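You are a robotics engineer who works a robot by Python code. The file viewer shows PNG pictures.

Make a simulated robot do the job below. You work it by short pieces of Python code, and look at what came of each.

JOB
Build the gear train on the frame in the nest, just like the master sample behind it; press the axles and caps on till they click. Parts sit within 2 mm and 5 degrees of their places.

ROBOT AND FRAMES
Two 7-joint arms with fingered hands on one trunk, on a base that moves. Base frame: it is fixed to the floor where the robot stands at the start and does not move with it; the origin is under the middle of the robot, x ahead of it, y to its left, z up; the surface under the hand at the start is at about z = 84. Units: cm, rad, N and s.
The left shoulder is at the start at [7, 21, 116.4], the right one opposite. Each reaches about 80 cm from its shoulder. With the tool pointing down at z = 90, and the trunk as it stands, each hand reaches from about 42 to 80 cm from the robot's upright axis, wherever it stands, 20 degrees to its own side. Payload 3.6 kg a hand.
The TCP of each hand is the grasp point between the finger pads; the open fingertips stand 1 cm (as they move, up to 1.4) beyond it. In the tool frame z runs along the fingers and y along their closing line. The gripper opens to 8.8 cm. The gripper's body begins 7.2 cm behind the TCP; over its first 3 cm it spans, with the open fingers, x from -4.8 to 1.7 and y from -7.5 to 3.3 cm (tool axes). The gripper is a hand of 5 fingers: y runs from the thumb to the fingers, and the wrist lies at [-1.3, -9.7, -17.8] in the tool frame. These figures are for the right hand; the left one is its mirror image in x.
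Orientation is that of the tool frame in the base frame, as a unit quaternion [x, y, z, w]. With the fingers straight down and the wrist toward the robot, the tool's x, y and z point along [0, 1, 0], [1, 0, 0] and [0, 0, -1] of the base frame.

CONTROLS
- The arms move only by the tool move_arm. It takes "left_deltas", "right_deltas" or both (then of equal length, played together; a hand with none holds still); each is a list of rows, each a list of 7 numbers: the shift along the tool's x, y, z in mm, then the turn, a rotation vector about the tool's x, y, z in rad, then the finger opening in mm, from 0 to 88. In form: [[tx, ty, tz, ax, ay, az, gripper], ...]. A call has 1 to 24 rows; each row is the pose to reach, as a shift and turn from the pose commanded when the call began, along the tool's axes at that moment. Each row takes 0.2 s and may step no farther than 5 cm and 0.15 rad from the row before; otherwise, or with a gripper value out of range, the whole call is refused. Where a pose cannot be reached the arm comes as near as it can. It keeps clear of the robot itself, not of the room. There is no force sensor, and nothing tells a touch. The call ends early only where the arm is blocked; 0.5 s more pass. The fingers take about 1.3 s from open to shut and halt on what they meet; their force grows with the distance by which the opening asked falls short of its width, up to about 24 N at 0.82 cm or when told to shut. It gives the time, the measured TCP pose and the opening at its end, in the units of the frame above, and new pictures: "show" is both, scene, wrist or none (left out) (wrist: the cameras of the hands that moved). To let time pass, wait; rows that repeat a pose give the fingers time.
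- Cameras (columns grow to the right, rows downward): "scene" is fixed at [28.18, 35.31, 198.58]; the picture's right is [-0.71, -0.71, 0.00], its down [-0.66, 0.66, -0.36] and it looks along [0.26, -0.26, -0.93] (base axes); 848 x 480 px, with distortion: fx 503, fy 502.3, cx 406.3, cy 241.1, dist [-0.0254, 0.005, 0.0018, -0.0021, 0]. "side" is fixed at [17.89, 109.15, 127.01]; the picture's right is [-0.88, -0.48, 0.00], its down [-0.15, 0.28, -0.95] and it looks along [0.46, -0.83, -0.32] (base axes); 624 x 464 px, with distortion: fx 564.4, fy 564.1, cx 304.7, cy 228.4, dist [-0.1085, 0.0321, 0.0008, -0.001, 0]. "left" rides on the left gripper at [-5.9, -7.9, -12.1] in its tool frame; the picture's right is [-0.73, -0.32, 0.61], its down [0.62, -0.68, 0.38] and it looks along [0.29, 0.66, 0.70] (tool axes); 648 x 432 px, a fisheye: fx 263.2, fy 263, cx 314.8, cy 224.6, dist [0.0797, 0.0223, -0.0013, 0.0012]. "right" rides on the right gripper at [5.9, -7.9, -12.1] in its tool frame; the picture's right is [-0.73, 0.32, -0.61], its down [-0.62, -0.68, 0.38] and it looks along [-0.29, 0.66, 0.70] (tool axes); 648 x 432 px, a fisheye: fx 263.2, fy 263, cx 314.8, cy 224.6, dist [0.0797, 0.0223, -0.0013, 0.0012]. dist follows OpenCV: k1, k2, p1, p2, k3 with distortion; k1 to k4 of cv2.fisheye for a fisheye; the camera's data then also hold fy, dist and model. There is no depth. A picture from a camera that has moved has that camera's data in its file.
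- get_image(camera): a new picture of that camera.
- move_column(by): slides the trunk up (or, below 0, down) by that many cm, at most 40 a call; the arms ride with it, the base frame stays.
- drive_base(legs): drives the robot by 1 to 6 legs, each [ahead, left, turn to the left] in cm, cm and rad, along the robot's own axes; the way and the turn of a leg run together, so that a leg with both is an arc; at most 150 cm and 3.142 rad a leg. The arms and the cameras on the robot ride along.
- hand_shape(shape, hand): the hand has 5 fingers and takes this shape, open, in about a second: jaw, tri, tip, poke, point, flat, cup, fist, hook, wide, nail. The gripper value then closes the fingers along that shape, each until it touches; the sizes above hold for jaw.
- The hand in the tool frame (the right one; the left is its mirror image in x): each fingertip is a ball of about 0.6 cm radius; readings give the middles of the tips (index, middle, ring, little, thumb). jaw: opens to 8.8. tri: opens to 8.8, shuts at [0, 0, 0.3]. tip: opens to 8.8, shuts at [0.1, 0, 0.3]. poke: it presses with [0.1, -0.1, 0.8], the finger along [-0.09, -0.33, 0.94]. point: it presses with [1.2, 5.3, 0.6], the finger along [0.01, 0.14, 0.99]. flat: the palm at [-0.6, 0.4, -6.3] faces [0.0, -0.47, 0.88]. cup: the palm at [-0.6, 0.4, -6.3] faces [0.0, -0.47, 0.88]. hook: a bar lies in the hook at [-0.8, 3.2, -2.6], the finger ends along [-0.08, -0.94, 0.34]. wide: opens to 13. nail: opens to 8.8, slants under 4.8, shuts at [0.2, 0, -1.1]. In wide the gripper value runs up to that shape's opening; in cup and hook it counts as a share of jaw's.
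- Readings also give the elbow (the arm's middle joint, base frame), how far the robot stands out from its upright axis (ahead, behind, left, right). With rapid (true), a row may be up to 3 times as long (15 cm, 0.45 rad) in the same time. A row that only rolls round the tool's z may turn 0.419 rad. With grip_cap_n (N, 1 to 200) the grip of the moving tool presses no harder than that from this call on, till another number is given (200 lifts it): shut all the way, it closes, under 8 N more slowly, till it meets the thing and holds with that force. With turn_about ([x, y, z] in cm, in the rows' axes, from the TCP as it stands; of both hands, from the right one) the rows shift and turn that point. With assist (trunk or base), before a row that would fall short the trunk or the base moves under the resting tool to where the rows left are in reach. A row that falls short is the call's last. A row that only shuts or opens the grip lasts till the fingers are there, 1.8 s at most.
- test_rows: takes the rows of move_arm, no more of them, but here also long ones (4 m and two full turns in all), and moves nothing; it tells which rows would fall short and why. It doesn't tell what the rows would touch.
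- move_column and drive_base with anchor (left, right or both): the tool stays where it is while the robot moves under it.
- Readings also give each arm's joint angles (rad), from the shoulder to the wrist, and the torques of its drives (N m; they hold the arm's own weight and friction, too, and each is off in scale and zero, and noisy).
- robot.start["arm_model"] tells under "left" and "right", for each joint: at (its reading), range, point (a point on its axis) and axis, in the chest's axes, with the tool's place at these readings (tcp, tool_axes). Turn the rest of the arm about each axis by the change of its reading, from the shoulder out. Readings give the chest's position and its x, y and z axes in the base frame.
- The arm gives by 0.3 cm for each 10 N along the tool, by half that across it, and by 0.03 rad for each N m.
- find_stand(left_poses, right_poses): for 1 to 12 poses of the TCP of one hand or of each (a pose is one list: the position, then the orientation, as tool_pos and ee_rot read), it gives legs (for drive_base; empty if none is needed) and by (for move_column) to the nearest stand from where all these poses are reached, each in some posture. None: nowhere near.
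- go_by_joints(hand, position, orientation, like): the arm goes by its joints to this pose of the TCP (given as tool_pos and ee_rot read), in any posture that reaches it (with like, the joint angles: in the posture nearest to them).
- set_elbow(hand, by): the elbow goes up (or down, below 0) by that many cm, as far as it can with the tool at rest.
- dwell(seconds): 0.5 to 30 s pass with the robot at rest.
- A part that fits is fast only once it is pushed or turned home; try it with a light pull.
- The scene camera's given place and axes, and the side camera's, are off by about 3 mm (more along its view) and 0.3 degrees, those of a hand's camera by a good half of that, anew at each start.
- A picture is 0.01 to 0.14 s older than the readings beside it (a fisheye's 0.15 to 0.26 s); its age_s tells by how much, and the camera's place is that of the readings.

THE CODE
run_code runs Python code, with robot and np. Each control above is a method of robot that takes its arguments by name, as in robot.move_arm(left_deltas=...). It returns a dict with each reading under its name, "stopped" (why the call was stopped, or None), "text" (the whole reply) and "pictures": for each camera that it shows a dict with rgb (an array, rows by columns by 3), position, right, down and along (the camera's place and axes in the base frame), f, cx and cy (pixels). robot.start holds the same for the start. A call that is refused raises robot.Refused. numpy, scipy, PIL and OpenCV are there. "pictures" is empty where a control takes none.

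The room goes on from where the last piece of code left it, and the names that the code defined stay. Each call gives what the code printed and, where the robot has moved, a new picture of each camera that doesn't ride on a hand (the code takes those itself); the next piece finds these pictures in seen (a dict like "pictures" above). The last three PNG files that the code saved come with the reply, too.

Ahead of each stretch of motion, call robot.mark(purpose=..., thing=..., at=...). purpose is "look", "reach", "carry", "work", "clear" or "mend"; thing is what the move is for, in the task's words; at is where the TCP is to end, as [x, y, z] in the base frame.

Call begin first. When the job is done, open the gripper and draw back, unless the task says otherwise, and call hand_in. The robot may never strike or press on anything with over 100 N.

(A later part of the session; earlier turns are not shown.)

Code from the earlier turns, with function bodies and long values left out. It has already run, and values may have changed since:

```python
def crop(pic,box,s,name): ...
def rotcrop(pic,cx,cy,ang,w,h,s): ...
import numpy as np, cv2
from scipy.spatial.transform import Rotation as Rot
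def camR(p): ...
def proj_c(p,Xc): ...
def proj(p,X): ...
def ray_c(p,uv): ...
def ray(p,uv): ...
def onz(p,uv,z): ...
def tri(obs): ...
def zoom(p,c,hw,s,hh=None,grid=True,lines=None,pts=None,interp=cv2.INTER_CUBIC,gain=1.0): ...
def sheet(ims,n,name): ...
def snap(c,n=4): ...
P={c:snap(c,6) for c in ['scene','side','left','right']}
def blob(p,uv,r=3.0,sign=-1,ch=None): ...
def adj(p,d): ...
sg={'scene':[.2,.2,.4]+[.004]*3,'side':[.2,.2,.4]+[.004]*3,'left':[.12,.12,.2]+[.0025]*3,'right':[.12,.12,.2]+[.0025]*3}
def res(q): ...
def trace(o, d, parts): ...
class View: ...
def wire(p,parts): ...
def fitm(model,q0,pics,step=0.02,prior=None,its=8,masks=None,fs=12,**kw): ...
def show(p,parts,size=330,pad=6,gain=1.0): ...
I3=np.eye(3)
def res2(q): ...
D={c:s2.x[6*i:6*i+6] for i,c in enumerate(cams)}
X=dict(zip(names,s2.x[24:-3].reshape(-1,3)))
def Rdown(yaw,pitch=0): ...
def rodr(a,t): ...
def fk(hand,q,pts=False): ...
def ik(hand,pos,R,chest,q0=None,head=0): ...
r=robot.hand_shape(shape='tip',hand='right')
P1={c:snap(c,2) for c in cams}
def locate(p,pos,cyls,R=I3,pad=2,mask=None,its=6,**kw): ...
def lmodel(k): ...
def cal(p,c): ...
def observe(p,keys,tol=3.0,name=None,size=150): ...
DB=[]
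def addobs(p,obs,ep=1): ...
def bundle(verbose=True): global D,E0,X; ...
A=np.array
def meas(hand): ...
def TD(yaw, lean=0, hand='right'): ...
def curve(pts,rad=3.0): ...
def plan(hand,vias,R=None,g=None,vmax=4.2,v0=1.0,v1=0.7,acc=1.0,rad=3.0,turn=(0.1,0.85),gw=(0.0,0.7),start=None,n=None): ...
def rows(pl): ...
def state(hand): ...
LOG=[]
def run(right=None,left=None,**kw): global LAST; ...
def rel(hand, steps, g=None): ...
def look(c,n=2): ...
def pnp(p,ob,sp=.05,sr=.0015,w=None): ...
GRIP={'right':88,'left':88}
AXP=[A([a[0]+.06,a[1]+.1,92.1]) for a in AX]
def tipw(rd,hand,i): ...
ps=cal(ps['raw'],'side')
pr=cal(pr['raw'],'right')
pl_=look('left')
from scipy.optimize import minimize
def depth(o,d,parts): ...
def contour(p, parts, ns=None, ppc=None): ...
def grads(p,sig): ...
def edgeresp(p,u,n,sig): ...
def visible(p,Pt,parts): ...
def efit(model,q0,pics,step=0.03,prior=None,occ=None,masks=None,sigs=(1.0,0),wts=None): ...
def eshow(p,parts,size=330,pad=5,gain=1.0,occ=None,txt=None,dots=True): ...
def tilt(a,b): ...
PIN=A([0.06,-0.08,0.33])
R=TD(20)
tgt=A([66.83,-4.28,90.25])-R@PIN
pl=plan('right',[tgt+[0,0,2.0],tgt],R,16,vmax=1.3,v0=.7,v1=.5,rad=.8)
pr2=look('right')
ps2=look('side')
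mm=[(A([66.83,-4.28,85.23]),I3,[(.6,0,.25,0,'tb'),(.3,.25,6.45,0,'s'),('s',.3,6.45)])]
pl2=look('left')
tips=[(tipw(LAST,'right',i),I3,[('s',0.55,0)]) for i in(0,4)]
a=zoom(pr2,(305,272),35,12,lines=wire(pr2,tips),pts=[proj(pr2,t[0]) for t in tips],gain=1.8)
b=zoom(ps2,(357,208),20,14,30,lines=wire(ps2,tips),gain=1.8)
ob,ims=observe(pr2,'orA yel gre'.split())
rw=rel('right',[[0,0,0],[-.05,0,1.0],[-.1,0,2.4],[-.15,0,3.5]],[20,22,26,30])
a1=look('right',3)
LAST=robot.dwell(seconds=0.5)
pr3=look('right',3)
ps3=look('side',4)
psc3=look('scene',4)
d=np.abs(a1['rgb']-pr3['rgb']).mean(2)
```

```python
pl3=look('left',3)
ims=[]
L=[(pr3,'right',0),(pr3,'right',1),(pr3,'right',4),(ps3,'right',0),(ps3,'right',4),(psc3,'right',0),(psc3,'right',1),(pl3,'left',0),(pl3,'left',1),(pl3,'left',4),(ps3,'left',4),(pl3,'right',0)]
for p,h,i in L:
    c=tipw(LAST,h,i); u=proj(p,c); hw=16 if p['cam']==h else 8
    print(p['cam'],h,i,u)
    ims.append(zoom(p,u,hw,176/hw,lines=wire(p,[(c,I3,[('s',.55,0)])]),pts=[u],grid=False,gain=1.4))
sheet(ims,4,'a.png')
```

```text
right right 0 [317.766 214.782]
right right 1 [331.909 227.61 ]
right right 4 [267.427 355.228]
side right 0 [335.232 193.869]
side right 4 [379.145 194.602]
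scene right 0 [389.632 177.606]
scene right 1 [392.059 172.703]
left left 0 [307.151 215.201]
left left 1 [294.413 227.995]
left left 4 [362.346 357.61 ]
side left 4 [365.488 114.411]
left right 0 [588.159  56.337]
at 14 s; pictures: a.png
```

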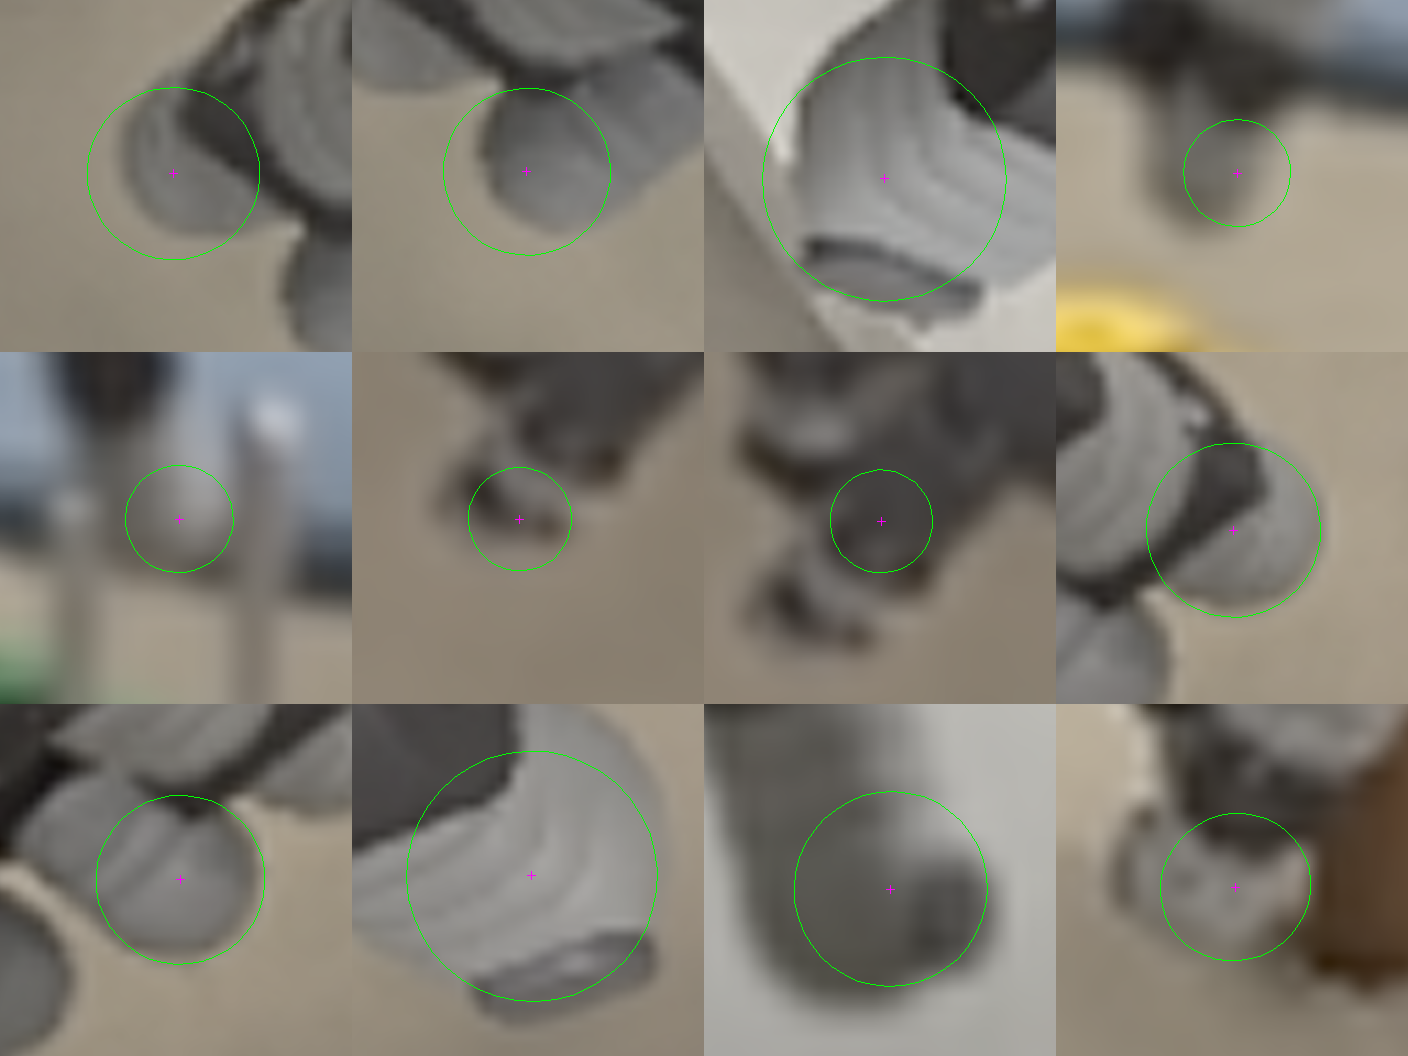

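```python
def mount(p,rd,h):
    p=p.get('raw',p); R=Rot.from_quat(rd[h+'_ee_rot']).as_matrix()
    return R.T@(p['position']-A(rd[h+'_tool_pos'])),camR(p)@R
for p,rd in[(P['right'],robot.start),(P1['right'],r),(pr,LOG[0]),(pr2,LOG[1]),(pr3,LAST)]:
    t_,R_=mount(p,rd,'right'); print(t_,R_.ravel())
for p,rd in[(P['left'],robot.start),(pl3,LAST)]:
    t_,R_=mount(p,rd,'left'); print(t_,R_.ravel())
print(D)
a=P['right']['rgb'];b=pr3['rgb'];c=pr2['rgb']
sheet([zoom(x,(510,283),22,10,gain=2) for x in(a,P1['right']['rgb'],pr['rgb'],b)]+[zoom(x,(325,220),22,10,gain=1.5) for x in(a,P1['right']['rgb'],pr['rgb'],b)],4,'a.png')
```

```text
[  5.91   -7.974 -12.017] [-0.727  0.319 -0.608 -0.622 -0.682  0.385 -0.292  0.658  0.694]
[  5.99   -7.892 -12.136] [-0.727  0.322 -0.606 -0.622 -0.682  0.384 -0.29   0.656  0.697]
[  5.842  -7.877 -12.049] [-0.725  0.323 -0.608 -0.624 -0.681  0.383 -0.29   0.658  0.695]
[  5.831  -7.899 -12.003] [-0.727  0.321 -0.607 -0.622 -0.682  0.384 -0.291  0.657  0.695]
[  5.867  -7.822 -12.212] [-0.726  0.322 -0.607 -0.623 -0.682  0.384 -0.291  0.657  0.696]
[ -5.887  -7.807 -12.161] [-0.726 -0.324  0.606  0.624 -0.681  0.383  0.289  0.657  0.697]
[ -5.964  -7.979 -12.12 ] [-0.725 -0.324  0.607  0.625 -0.681  0.382  0.29   0.656  0.697]
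{'scene': array([ 0.181, -0.122,  0.199,  0.   ,  0.002, -0.005]), 'side': array([ 0.135,  0.204, -0.301,  0.002,  0.001, -0.   ]), 'left': array([-0.147, -0.005,  0.374, -0.002, -0.001,  0.   ]), 'right': array([ 0.061, -0.025,  0.042, -0.001, -0.001,  0.001])}
at 14 s; pictures: a.png
```

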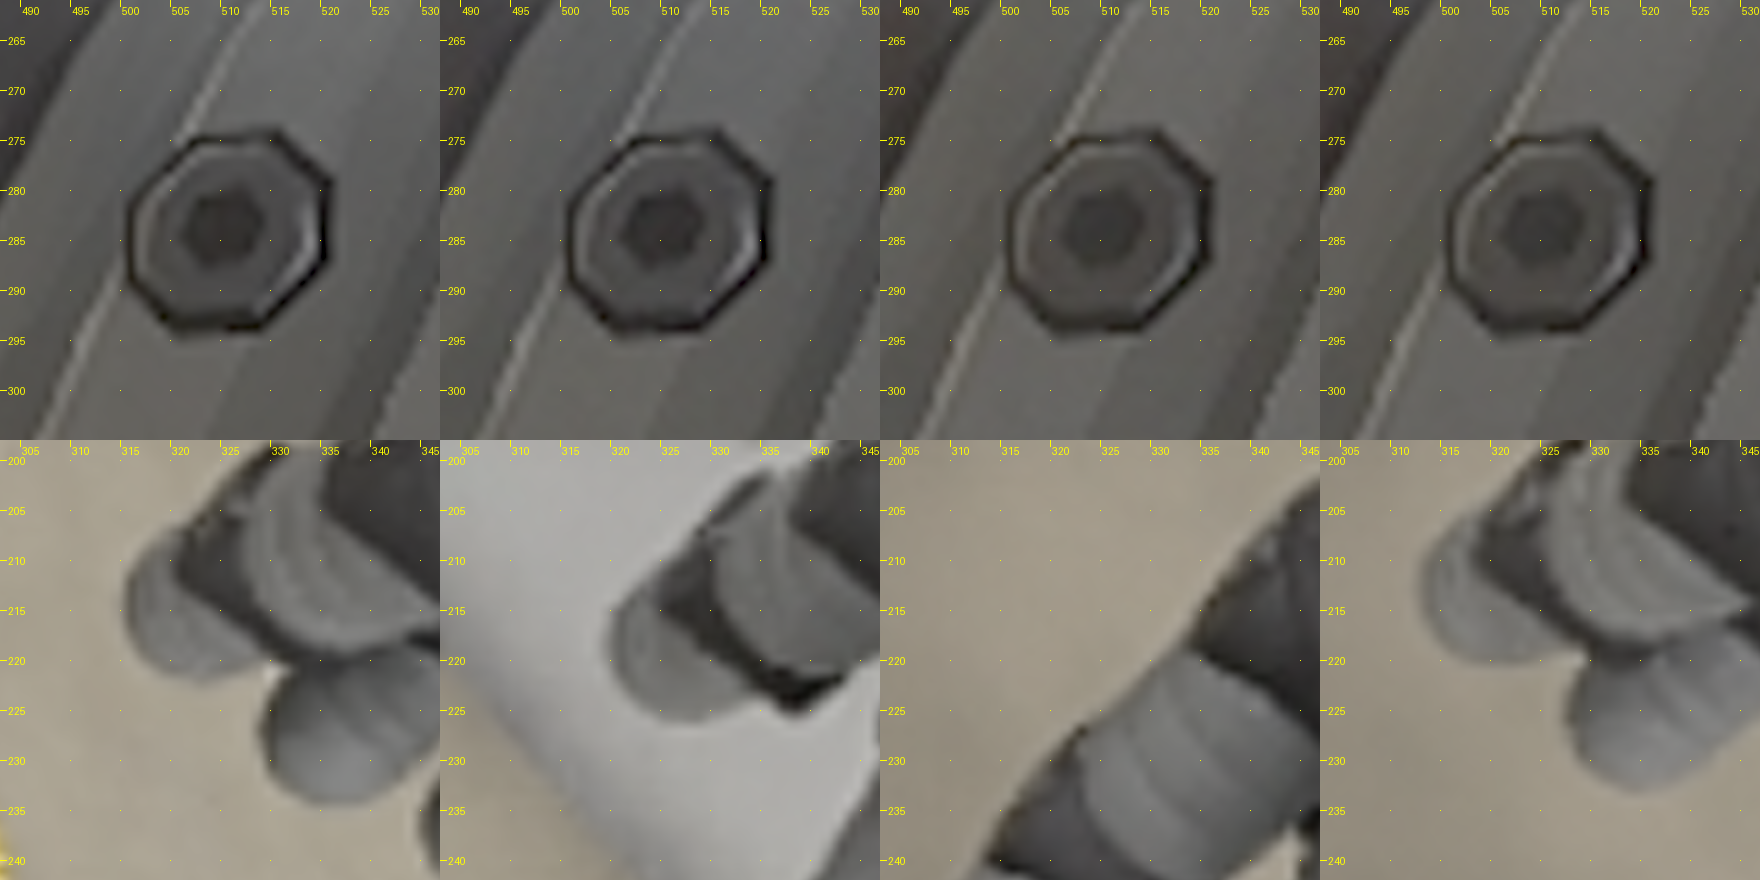

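```python
Ms=[mount(p,rd,'right') for p,rd in[(P['right'],robot.start),(P1['right'],r),(pr,LOG[0]),(pr2,LOG[1]),(pr3,LAST)]]
Ml=[mount(p,rd,'left') for p,rd in[(P['left'],robot.start),(pl3,LAST)]]
Sx=np.diag([-1.,1,1])
Rm=np.mean([m[1] for m in Ms]+[Sx@m[1]@Sx for m in Ml],0); u,_,vt=np.linalg.svd(Rm); Rm=u@vt
MNT={'right':(A([5.9,-7.89,-12.1]),Rm),'left':(A([-5.9,-7.89,-12.1]),Sx@Rm@Sx)}
def tool_of(p,h=None):
    h=h or p['cam']; raw=p.get('raw',p); t,Rm=MNT[h]; R=camR(raw).T@Rm
    return raw['position']-R@t,R
def circ(p,u0,rad,a0,a1):
    a=np.radians(np.linspace(a0,a1,40)); n=np.c_[np.cos(a),np.sin(a)]
    best=A(u0,float)
    for sig in(1.0,0):
        best=minimize(lambda u:-np.sqrt(edgeresp(p,u+rad*n,n,sig)+2).sum(),best,method='Nelder-Mead',options=dict(initial_simplex=best+A([[0,0],[.5,0],[0,.5]]))).x
    return best,best+rad*n
TIPOB=[];ims=[]
c0=cal(P['right'],'right');l0=cal(P['left'],'left')
for p,hp,rd,h,i,g,a0,a1 in[(c0,c0,robot.start,'right',0,(322.8,214.8),70,230),(c0,c0,robot.start,'right',1,(336.3,227),45,215),(pr,pr,LOG[0],'right',0,(312,254),45,215),(pr3,pr3,LAST,'right',0,(320.3,213),70,230),(pr3,pr3,LAST,'right',1,(334.5,226),45,215),
   (pl3,pl3,LAST,'left',0,(307.5,214.6),-50,110),(pl3,pl3,LAST,'left',1,(294,227.3),-35,135),
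   (ps,pr,LOG[0],'right',0,None,-30,170),(ps3,pr3,LAST,'right',0,(333.8,194.2),0,180),(ps,pr,LOG[0],'right',4,None,0,200)]:
    p_,R_=tool_of(hp,h); w=p_+R_@A(rd[h+'_fingertips'][i]); u=proj(p,w); rad=(0.52 if i<4 else .6)*p['f']/np.linalg.norm(w-p['position'])
    uv,pts=circ(p,u+(-1,.5) if g is None else g,rad,a0,a1); print(p['cam'],h,i,uv,uv-u)
    TIPOB.append((p['cam'],{k:v for k,v in p['raw'].items() if k not in('rgb','_g')},w,uv)); hw=16 if p['cam']==h else 8
    ims.append(zoom(p,u,hw,140/hw,lines=[pts],pts=[u],grid=False,gain=1.4))
sheet(ims,5,'a.png')
for p in(P1['left'],pl_['raw'],pl2['raw'],pl3['raw']): print(p['position'],p['along'])
```

```text
right right 0 [322.517 214.649] [ 0.552 -1.125]
right right 1 [336.048 227.636] [1.629 0.276]
right right 0 [311.359 254.363] [ 1.655 -1.85 ]
right right 0 [320.177 213.171] [ 0.701 -0.677]
right right 1 [334.68  225.947] [ 1.1   -0.779]
left left 0 [308.02  214.812] [-0.285 -0.629]
left left 1 [294.219 227.983] [-1.231 -0.283]
side right 0 [348.847 194.183] [-1.655  0.898]
side right 0 [333.563 194.262] [-1.402  0.937]
side right 4 [365.05  194.666] [-0.625  1.039]
[ 43.21  37.19 130.32] [ 0.617  0.366 -0.697]
[ 43.18  37.02 130.36] [ 0.615  0.366 -0.698]
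[ 43.19  37.03 130.36] [ 0.615  0.366 -0.698]
[ 43.19  37.03 130.36] [ 0.615  0.366 -0.698]
at 14 s; pictures: a.png
```

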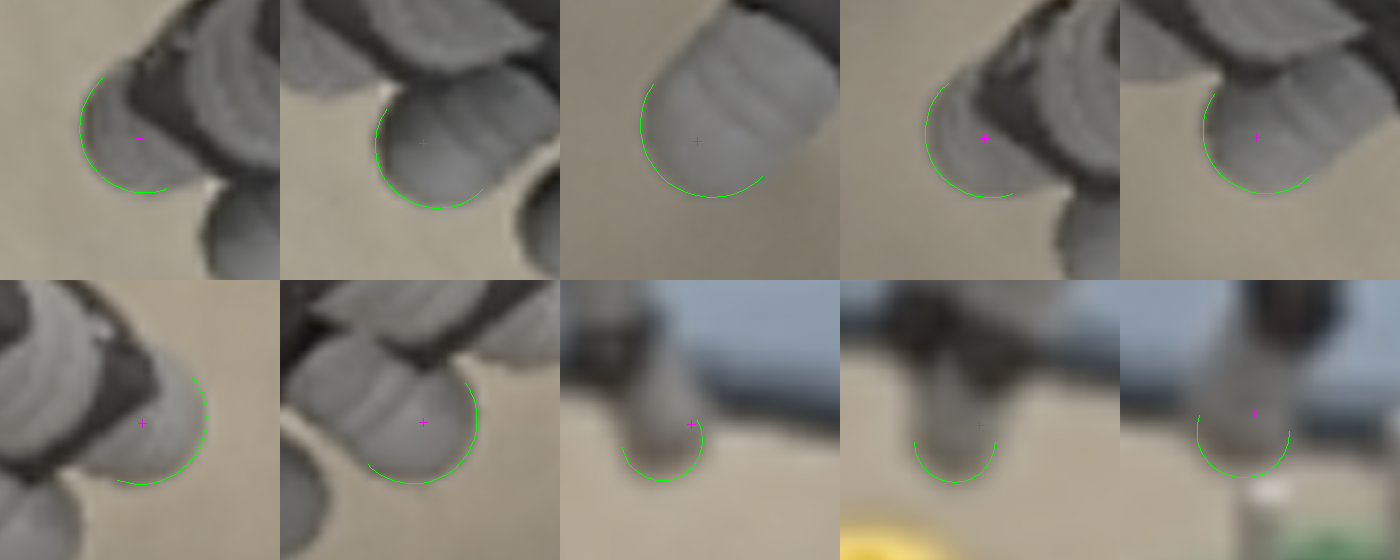

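```python
src=open('lib5.py').read()
src=src.replace("        r+=[Dd[c]/sg[c]","        r+=[(proj(adj(p,Dd[c]),w+[0,0,.07])-uv)/(.4 if c in('left','right') else .25) for c,p,w,uv in TIPOB]\n        r+=[Dd[c]/sg[c]")
src=src.replace("DB=[]   # (cam, raw picture, obs, epoch)","").replace("if k!='rgb'}","if k not in('rgb','_g')}")
open('lib5.py','w').write(src); exec(src)
sg['left']=sg['right']=[.12,.12,.3]+[.0025]*3; sg['scene']=sg['side']=[.2,.2,.5]+[.004]*3
for p in(pr2,pr3):
    ob,_=observe(p,'orA yel gre'.split()); addobs(p,ob)
ob,_=observe(pl3,'h1 h2 h3 h4 h5 orA teA teB brL puL c1 c2'.split()); addobs(pl3,ob)
DB[1][2].pop('pout',None); DB[5][2].pop('pin',None); DB[5][2].pop('brR',None)
z=bundle(); print(X)
for c,p,w,uv in TIPOB: print(c,uv-proj(adj(p,D[c]),w+[0,0,.07]),end=' ')
def recal(p): return cal(p['raw'],p['cam'])
pr3=recal(pr3); ZT=z[0]
pics=[pr3,recal(pr),cal(P['right'],'right'),cal(P['left'],'left'),cal(P1['side'],'side')]
print(); AXQ=[]
for i in range(5):
    m=lambda q:[(A([q[0],q[1],ZT+1.38]),I3,[(.3,.9,6.3,0,'s')])]
    q=efit(m,[AXP[i][0],AXP[i][1]-.1],pics[1:] if i<2 else pics,step=.05,sigs=(.8,0)); print(q); AXQ.append(q)
pics=[pr3,recal(ps3),recal(pl3)]
m=lambda q:[(A([q[0],q[1],ZT+1.38]),I3,[(.3,.9,6.3,0,'s')])]
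q=efit(m,AXQ[0],pics,step=.05,sigs=(.8,0)); print('now',q)
AXM=[(.6,0,.25,0,'tb'),(.3,.25,6.45,0,'s'),('s',.3,6.45)]
sheet([eshow(p,[(A([q[0],q[1],ZT+1.38]),I3,AXM)],450) for p in pics],3,'a.png')
```

```text
0 scene rms 0.08 max orA 0.21 []
1 scene rms 0.03 max pin 0.07 []
2 side rms 0.10 max h3 0.28 []
3 left rms 0.08 max c2 0.22 [-0.039  0.003 -0.023  0.018  0.109  0.028]
4 right rms 0.07 max brR 0.23 [ 0.044  0.004 -0.004  0.017 -0.029  0.029]
5 left rms 0.05 max h2 0.11 [ 0.024 -0.006 -0.007  0.031 -0.151  0.027]
6 right rms 0.12 max orA 0.34 [ 0.022  0.085  0.071  0.062 -0.191  0.116]
7 right rms 0.04 max yel 0.07 [-0.003 -0.024 -0.015 -0.05   0.002 -0.002]
8 right rms 0.39 max yel 0.74 [ 0.009 -0.033 -0.034 -0.092 -0.038 -0.043]
9 right rms 0.09 max yel 0.17 [-0.015 -0.008  0.005  0.023  0.072 -0.07 ]
10 left rms 0.05 max h1 0.12 [-0.007  0.009  0.032 -0.116  0.013 -0.089]
{'scene': array([ 0.237, -0.108,  0.164,  0.001,  0.001, -0.005]), 'side': array([ 0.308,  0.048, -0.188,  0.001,  0.   , -0.001]), 'left': array([-0.128,  0.026,  0.123, -0.003, -0.   , -0.001]), 'right': array([ 0.009,  0.004, -0.298, -0.   , -0.002,  0.   ])} [84.141 85.958 86.331  0.01   0.043 -0.001]
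{'blu': array([ 54.229, -21.706,  85.958]), 'brL': array([66.67 , 55.178, 87.747]), 'brR': array([ 76.843, -12.638,  87.744]), 'gre': array([ 72.538, -27.103,  85.956]), 'h1': array([55.197, 29.014, 86.328]), 'h2': array([54.879, 25.227, 86.327]), 'h3': array([54.51 , 20.841, 86.333]), 'h4': array([54.167, 16.851, 86.332]), 'h5': array([53.814, 12.662, 86.336]), 'orA': array([63.557, 10.693, 85.032]), 'orB': array([ 69.934, -18.529,  85.042]), 'puL': array([54.411, 46.479, 85.926]), 'puR': array([ 55.001, -29.505,  85.941]), 'red': array([52.332, -5.089, 85.962]), 'teA': array([65.75 , 33.975, 86.846]), 'teB': array([45.147, 19.694, 86.843]), 'whi': array([ 43.723, -24.694,  85.958]), 'yel': array([ 82.469, -21.782,  85.957]), 'c1': array([59.498, 47.683, 85.502]), 'c2': array([45.034, 49.989, 85.506]), 'pin': array([55.572, 33.266, 92.201]), 'pout': array([53.501,  8.507, 92.223])}
right [-0.452 -0.402] right [0.849 1.159] right [ 0.293 -0.375] right [-0.345  0.021] right [0.302 0.102] left [ 0.453 -0.204] left [-0.669  0.246] side [-0.365  0.088] side [-0.095  0.119] side [0.653 0.234] 
[66.489 -4.263]
[66.004 -8.664]
[ 65.715 -13.202]
[ 65.357 -17.707]
[ 64.967 -22.208]
now [66.457 -4.213]
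at 14 s; pictures: a.png
```

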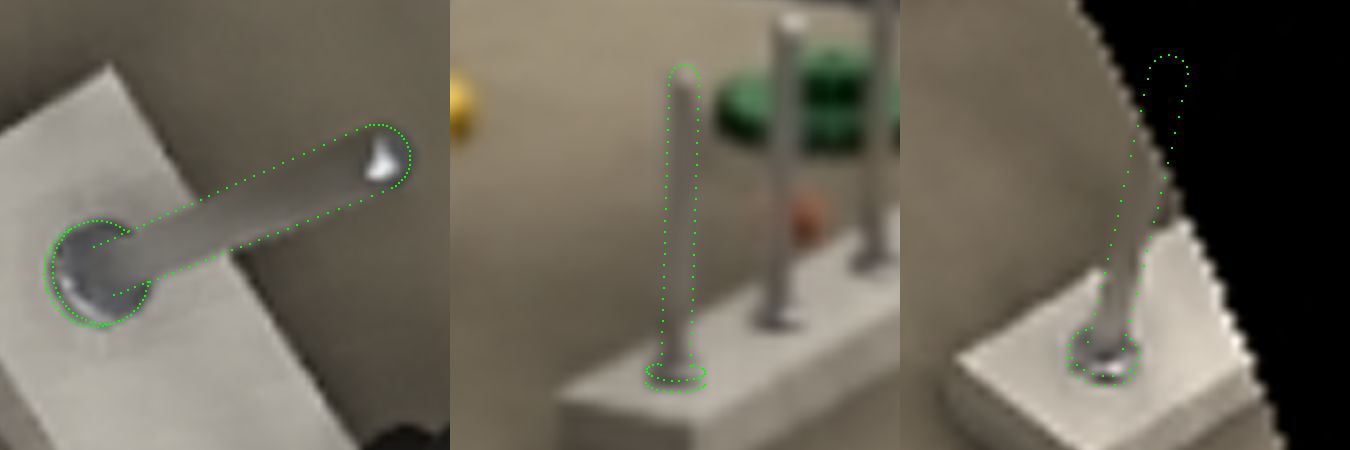

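```python
def cmount(h):
    t,Rm=MNT[h]; d=D[h]
    return t+Rm.T@d[:3],Rot.from_rotvec(d[3:6]).as_matrix()@Rm
def toolc(p):
    t,Rm=cmount(p['cam']); R=camR(p).T@Rm
    return p['position']-R@t,R
POSE={}
def meas(hand): return POSE[hand]
def upd(hand):
    p=cal(robot.get_image(camera=hand)['pictures'][hand],hand); a,R=toolc(p)
    POSE[hand]=(0.6*a+0.4*A(LAST[hand+'_tool_pos']),R)
def state(hand):
    upd(hand); p,R=meas(hand); yaw=np.degrees(np.arctan2(R[1,1],R[0,1])); f=LAST[hand+'_fingertips']
    print(f't{LAST["clock"]} {hand} pos',p,'rd',LAST[hand+'_tool_pos'],'yaw %.1f'%yaw,'z',R[:,2],'open',LAST[hand+'_opening'],'tips',f[0],f[1],f[4],'q',LAST[hand+'_joint angles'],'tq',LAST[hand+'_joint torques'],'chest',LAST['chest position'],'STOP '+str(LAST['stopped']) if LAST['stopped'] else '')
state('right');state('left')
ob,_=observe(pr3,'orA yel gre'.split()); q3=pnp(pr3,ob); print(toolc(q3)[0])
POSE['right']=toolc(q3)
R=TD(20); tgt=A([66.51,-4.25,89.7])-R@A([0,0.1,0.33])
pl=plan('right',[tgt+[0,0,2.6],tgt],R,15,rad=.8,n=7,gw=(0,.8),v0=.6,v1=.5)
rw=rows(pl); rw.append(rw[-1][:6]+[0]); print(np.round(rw,2))
robot.mark(purpose='reach',thing='axle 1',at=[float(x) for x in tgt])
run(right=rw,grip_cap_n=6)
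pr4=look('right'); ps4=look('side')
mm=[(A([66.51,-4.25,ZT+1.38]),I3,AXM)]
sheet([eshow(pr4,mm,700,pad=20,gain=1.3),eshow(ps4,mm,700,pad=15,gain=1.5)],2,'a.png')
```

```text
t13.9 right pos [66.825 -4.317 94.048] rd [66.78, -4.31, 93.98] yaw 20.1 z [ 0.002  0.003 -1.   ] open 8.79 tips [0.73, 4.92, 0.2] [-0.74, 4.99, 0.3] [-0.05, -4.94, 0.13] q [1.747, 0.984, -2.15, 1.943, 0.857, -0.719, 1.121] tq [12.09, -0.22, 5.83, -0.63, -0.14, 0.28, 0.45] chest [11.61, 11.39, 122.74] 
t13.9 left pos [ 50.316  43.854 118.228] rd [50.37, 43.9, 118.22] yaw 6.9 z [-0.003 -0.001 -1.   ] open 8.79 tips [-0.51, 4.93, 0.19] [0.88, 4.98, 0.35] [0.0, -5.05, 0.12] q [2.351, 1.354, -1.895, 2.293, 1.464, -1.407, 0.944] tq [6.66, -5.99, 5.34, -1.94, -0.33, 0.33, 0.01] chest [11.61, 11.39, 122.74] 
 pnp right [-0.014 -0.002  0.009  0.025  0.053 -0.075] rms 0.04 3
[66.847 -4.31  94.072]
[[ 0.4  -0.97  3.48  0.    0.   -0.   85.51]
 [ 1.01 -2.41  8.84  0.   -0.    0.   73.92]
 [ 1.53 -3.69 16.24  0.   -0.    0.   50.24]
 [ 1.64 -4.04 24.99  0.   -0.    0.   24.12]
 [ 1.62 -4.06 32.08  0.   -0.    0.   15.  ]
 [ 1.6  -4.07 37.23  0.   -0.    0.   15.  ]
 [ 1.59 -4.08 40.41  0.   -0.    0.   15.  ]
 [ 1.59 -4.08 40.41  0.   -0.    0.    0.  ]]
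t17.0 right pos [66.355 -4.292 90.06 ] rd [66.31, -4.35, 90.17] yaw 20.1 z [ 0.002  0.004 -1.   ] open 0.0 tips [0.75, 0.39, 0.28] [-0.77, 0.13, 0.14] [0.11, -0.25, 0.11] q [1.663, 0.958, -2.173, 1.913, 0.723, -0.675, 1.225] tq [11.86, 0.05, 5.66, -0.47, -0.13, 0.23, 0.47] chest [11.79, 11.4, 122.36]
at 17 s; pictures: scene, side, a.png
```

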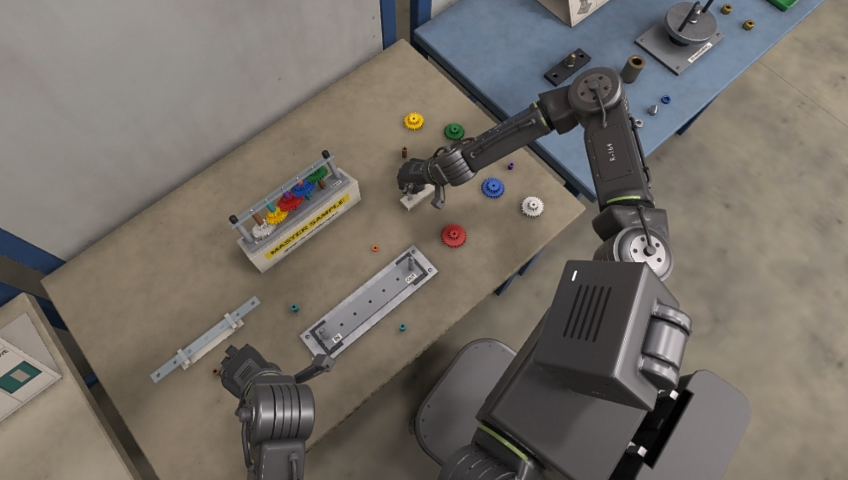

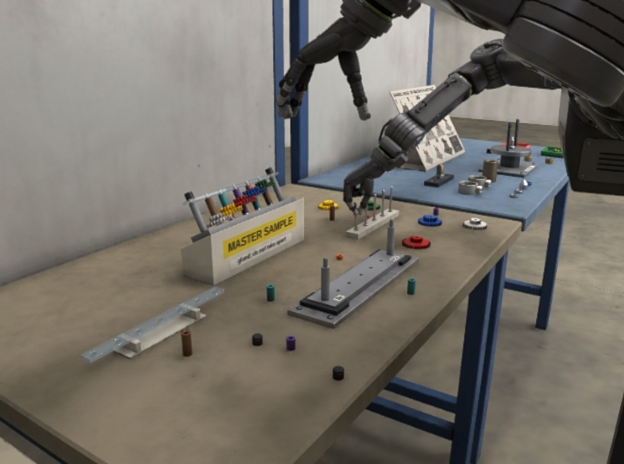

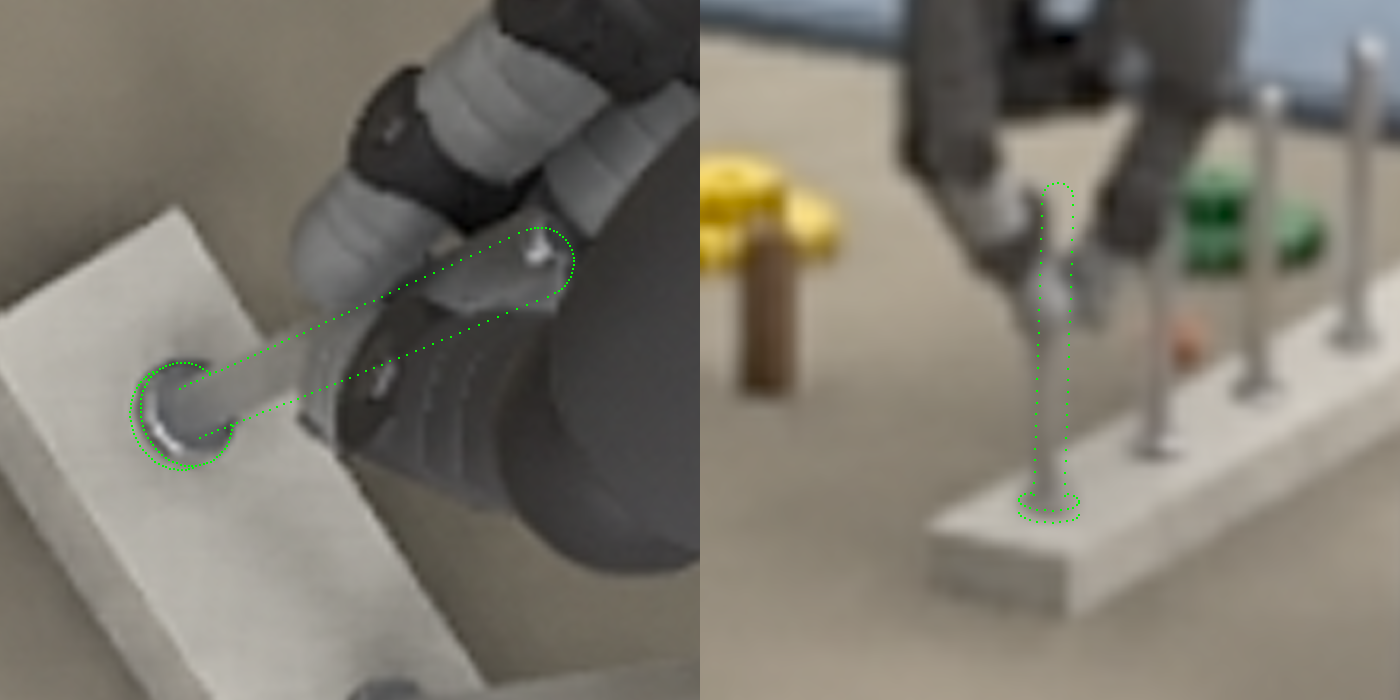

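```python
pr4=look('right'); ps4=look('side',4); pl4=look('left',3)
p_,R_=toolc(pr4)
m=lambda q:[(A([q[0],q[1],ZT+1.38]),tilt(q[2],q[3]),[(.6,0,.25,0,'b'),(.3,.25,2.8,0,'s')])]
q=efit(m,[66.51,-4.25,0,0.03],[pr4,ps4,pl4],step=[.04,.04,.01,.01],sigs=(.8,0)); print(q)
mm=[(m(q)[0][0],m(q)[0][1],AXM)]
ax=m(q)[0][1][:,2]; b=m(q)[0][0]
print('in tool: base',R_.T@(b-p_),'axis',R_.T@ax,'at tips',R_.T@(b+ax*4.25-p_))
tips=[(p_+R_@A(LAST['right_fingertips'][i]),I3,[('s',0.55,0)]) for i in(0,1,4)]
a=zoom(pr4,(295,272),50,8,40,lines=wire(pr4,tips+mm),gain=1.8)
b=zoom(ps4,(357,212),16,16,22,lines=wire(ps4,tips+mm),gain=1.8)
c=zoom(pr4,(295,272),50,8,40,gain=1.8)
d=zoom(ps4,(357,212),16,16,22,gain=1.8)
sheet([a,b,c,d],2,'a.png')
```

```text
[66.615 -4.22  -0.02  -0.035]
in tool: base [-0.059  0.215  4.466] axis [ 0.033 -0.024 -0.999] at tips [0.083 0.115 0.22 ]
Traceback (most recent call last):
  File "code29", line 10, in <module>
    a=zoom(pr4,(295,272),50,8,40,lines=wire(pr4,tips+mm),gain=1.8)
                                       ~~~~^^^^^^^^^^^^^
ValueError: too many values to unpack (expected 4)
at 17 s; pictures: none, as the robot has not moved
```

```python
src=open('lib3.py').read().replace("r,z0,z1,ri=cy\n","r,z0,z1,ri=cy[:4]\n"); open('lib3.py','w').write(src); exec(src)
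a=zoom(pr4,(295,272),50,8,40,lines=wire(pr4,tips+mm),gain=1.8)
b=zoom(ps4,(357,212),16,16,20,lines=wire(ps4,tips+mm),gain=1.8)
c=zoom(pr4,(295,272),50,8,40,gain=1.8)
d=zoom(ps4,(357,212),16,16,20,gain=1.8)
sheet([a,b,c,d],2,'a.png')
```

```text
at 17 s; pictures: a.png
```

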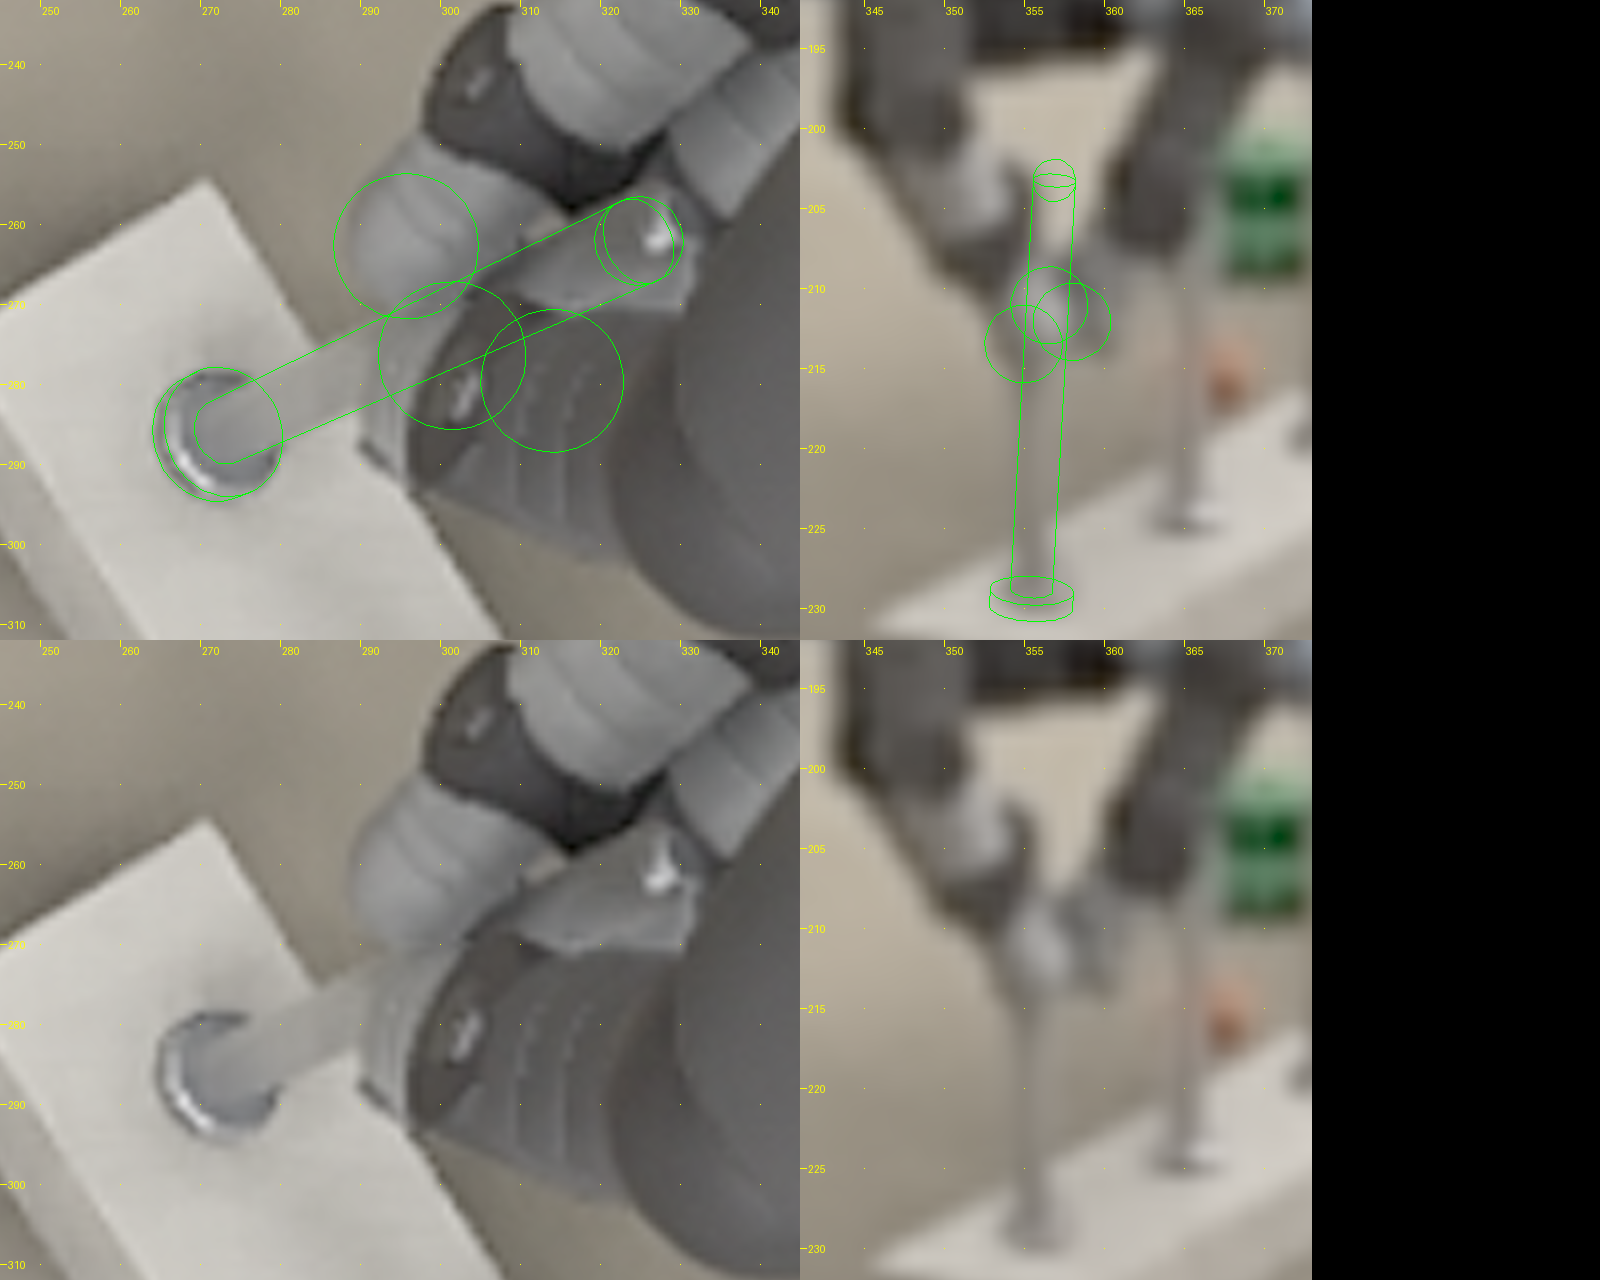

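```python
robot.mark(purpose='carry',thing='axle 1',at=[55.2,29.0,90.9])
run(right=rel('right',[[0,0,.3],[0,0,.6],[0,0,.6]],0))
pr5=look('right'); ps5=look('side',4); pl5=look('left',3)
sheet([zoom(pr4,(295,272),50,7,40,gain=1.8),zoom(ps4,(357,212),16,14,20,gain=1.8),zoom(pr5,(295,272),50,7,40,gain=1.8),zoom(ps5,(357,212),16,14,20,gain=1.8)],2,'a.png')
```

```text
t18.0 right pos [66.452 -4.333 90.565] rd [66.48, -4.38, 90.57] yaw 20.1 z [ 0.001  0.003 -1.   ] open 0.0 tips [0.65, 0.35, 0.28] [-0.72, 0.02, 0.18] [-0.04, -0.25, 0.04] q [1.677, 0.962, -2.173, 1.916, 0.744, -0.679, 1.21] tq [12.45, 0.2, 5.92, -0.51, -0.14, 0.19, 0.46] chest [11.78, 11.4, 122.36]
at 18 s; pictures: scene, side, a.png
```

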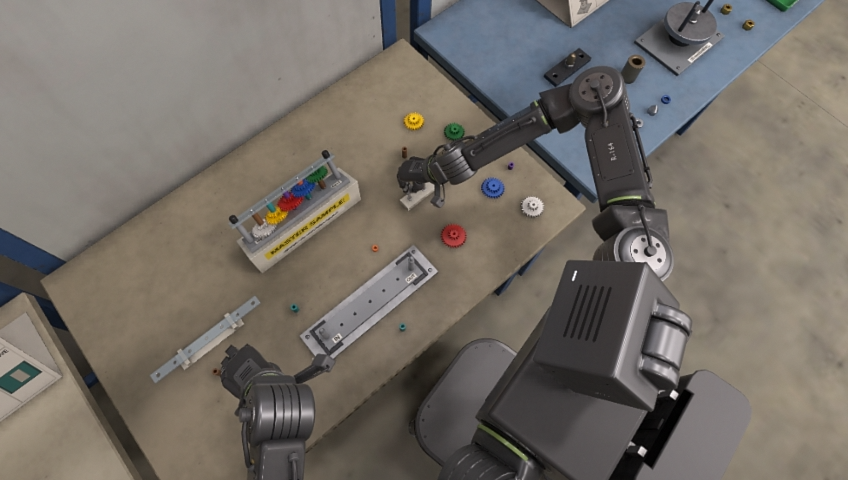

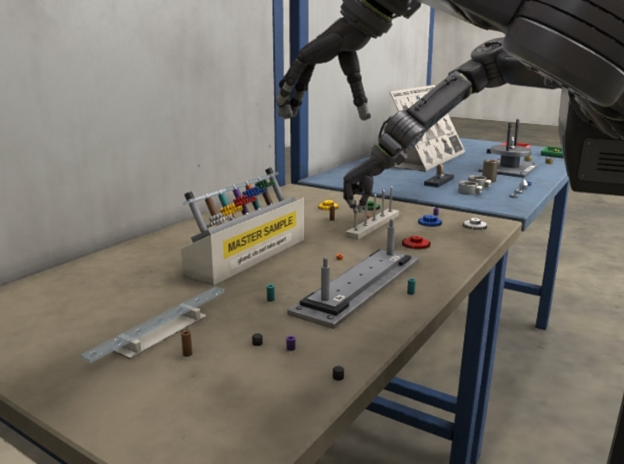

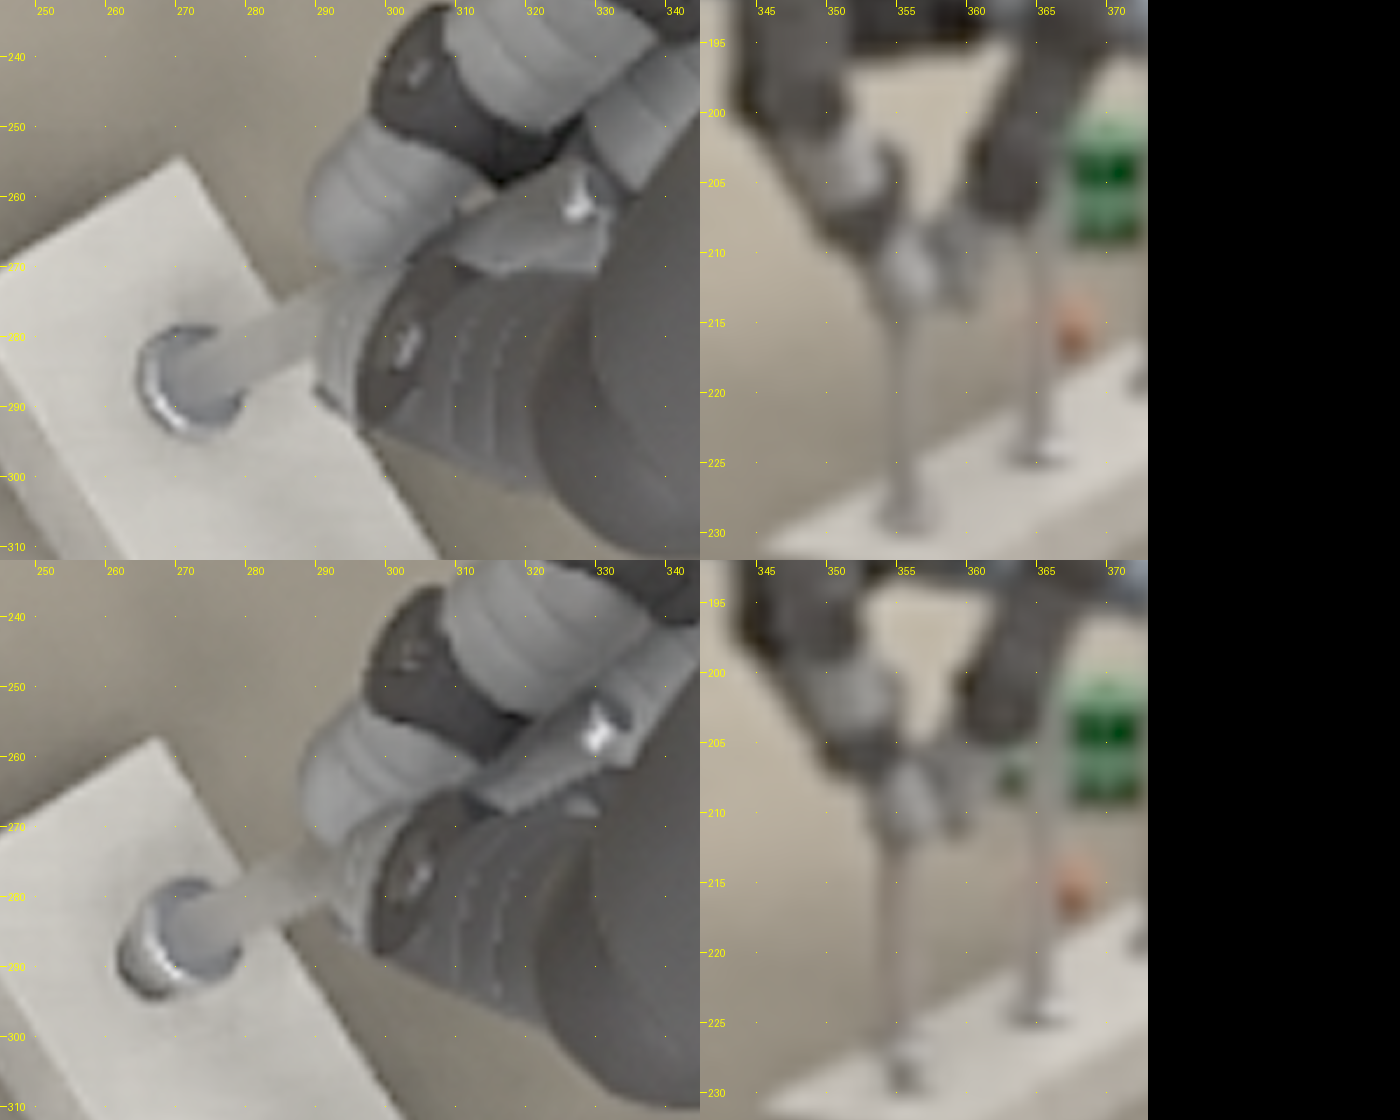

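```python
run(right=rel('right',[[0,0,.6],[0,0,1.4],[0,0,2.2],[0,0,2.6],[0,0,2.6]],0))
pr6=look('right'); ps6=look('side',4); pl6=look('left',3); pc6=look('scene',3)
p_,R_=toolc(pr6); c=p_+[0,0,-3]
sheet([zoom(pr6,(295,275),50,7,45,gain=1.8),zoom(ps6,(357,204),20,14,22,gain=1.8),zoom(pl6,proj(pl6,c),30,10,gain=1.5),zoom(pc6,proj(pc6,c),22,14,gain=1.5)],2,'a.png')
```

```text
t19.3 right pos [66.354 -4.257 93.289] rd [66.34, -4.24, 93.3] yaw 20.0 z [ 0.003  0.005 -1.   ] open 0.0 tips [0.68, 0.15, 0.32] [-0.72, 0.02, 0.18] [0.15, -0.22, 0.06] q [1.744, 0.986, -2.164, 1.957, 0.827, -0.716, 1.15] tq [12.41, -0.24, 5.84, -0.73, -0.05, 0.24, 0.41] chest [11.78, 11.4, 122.36]
at 19 s; pictures: scene, side, a.png
```

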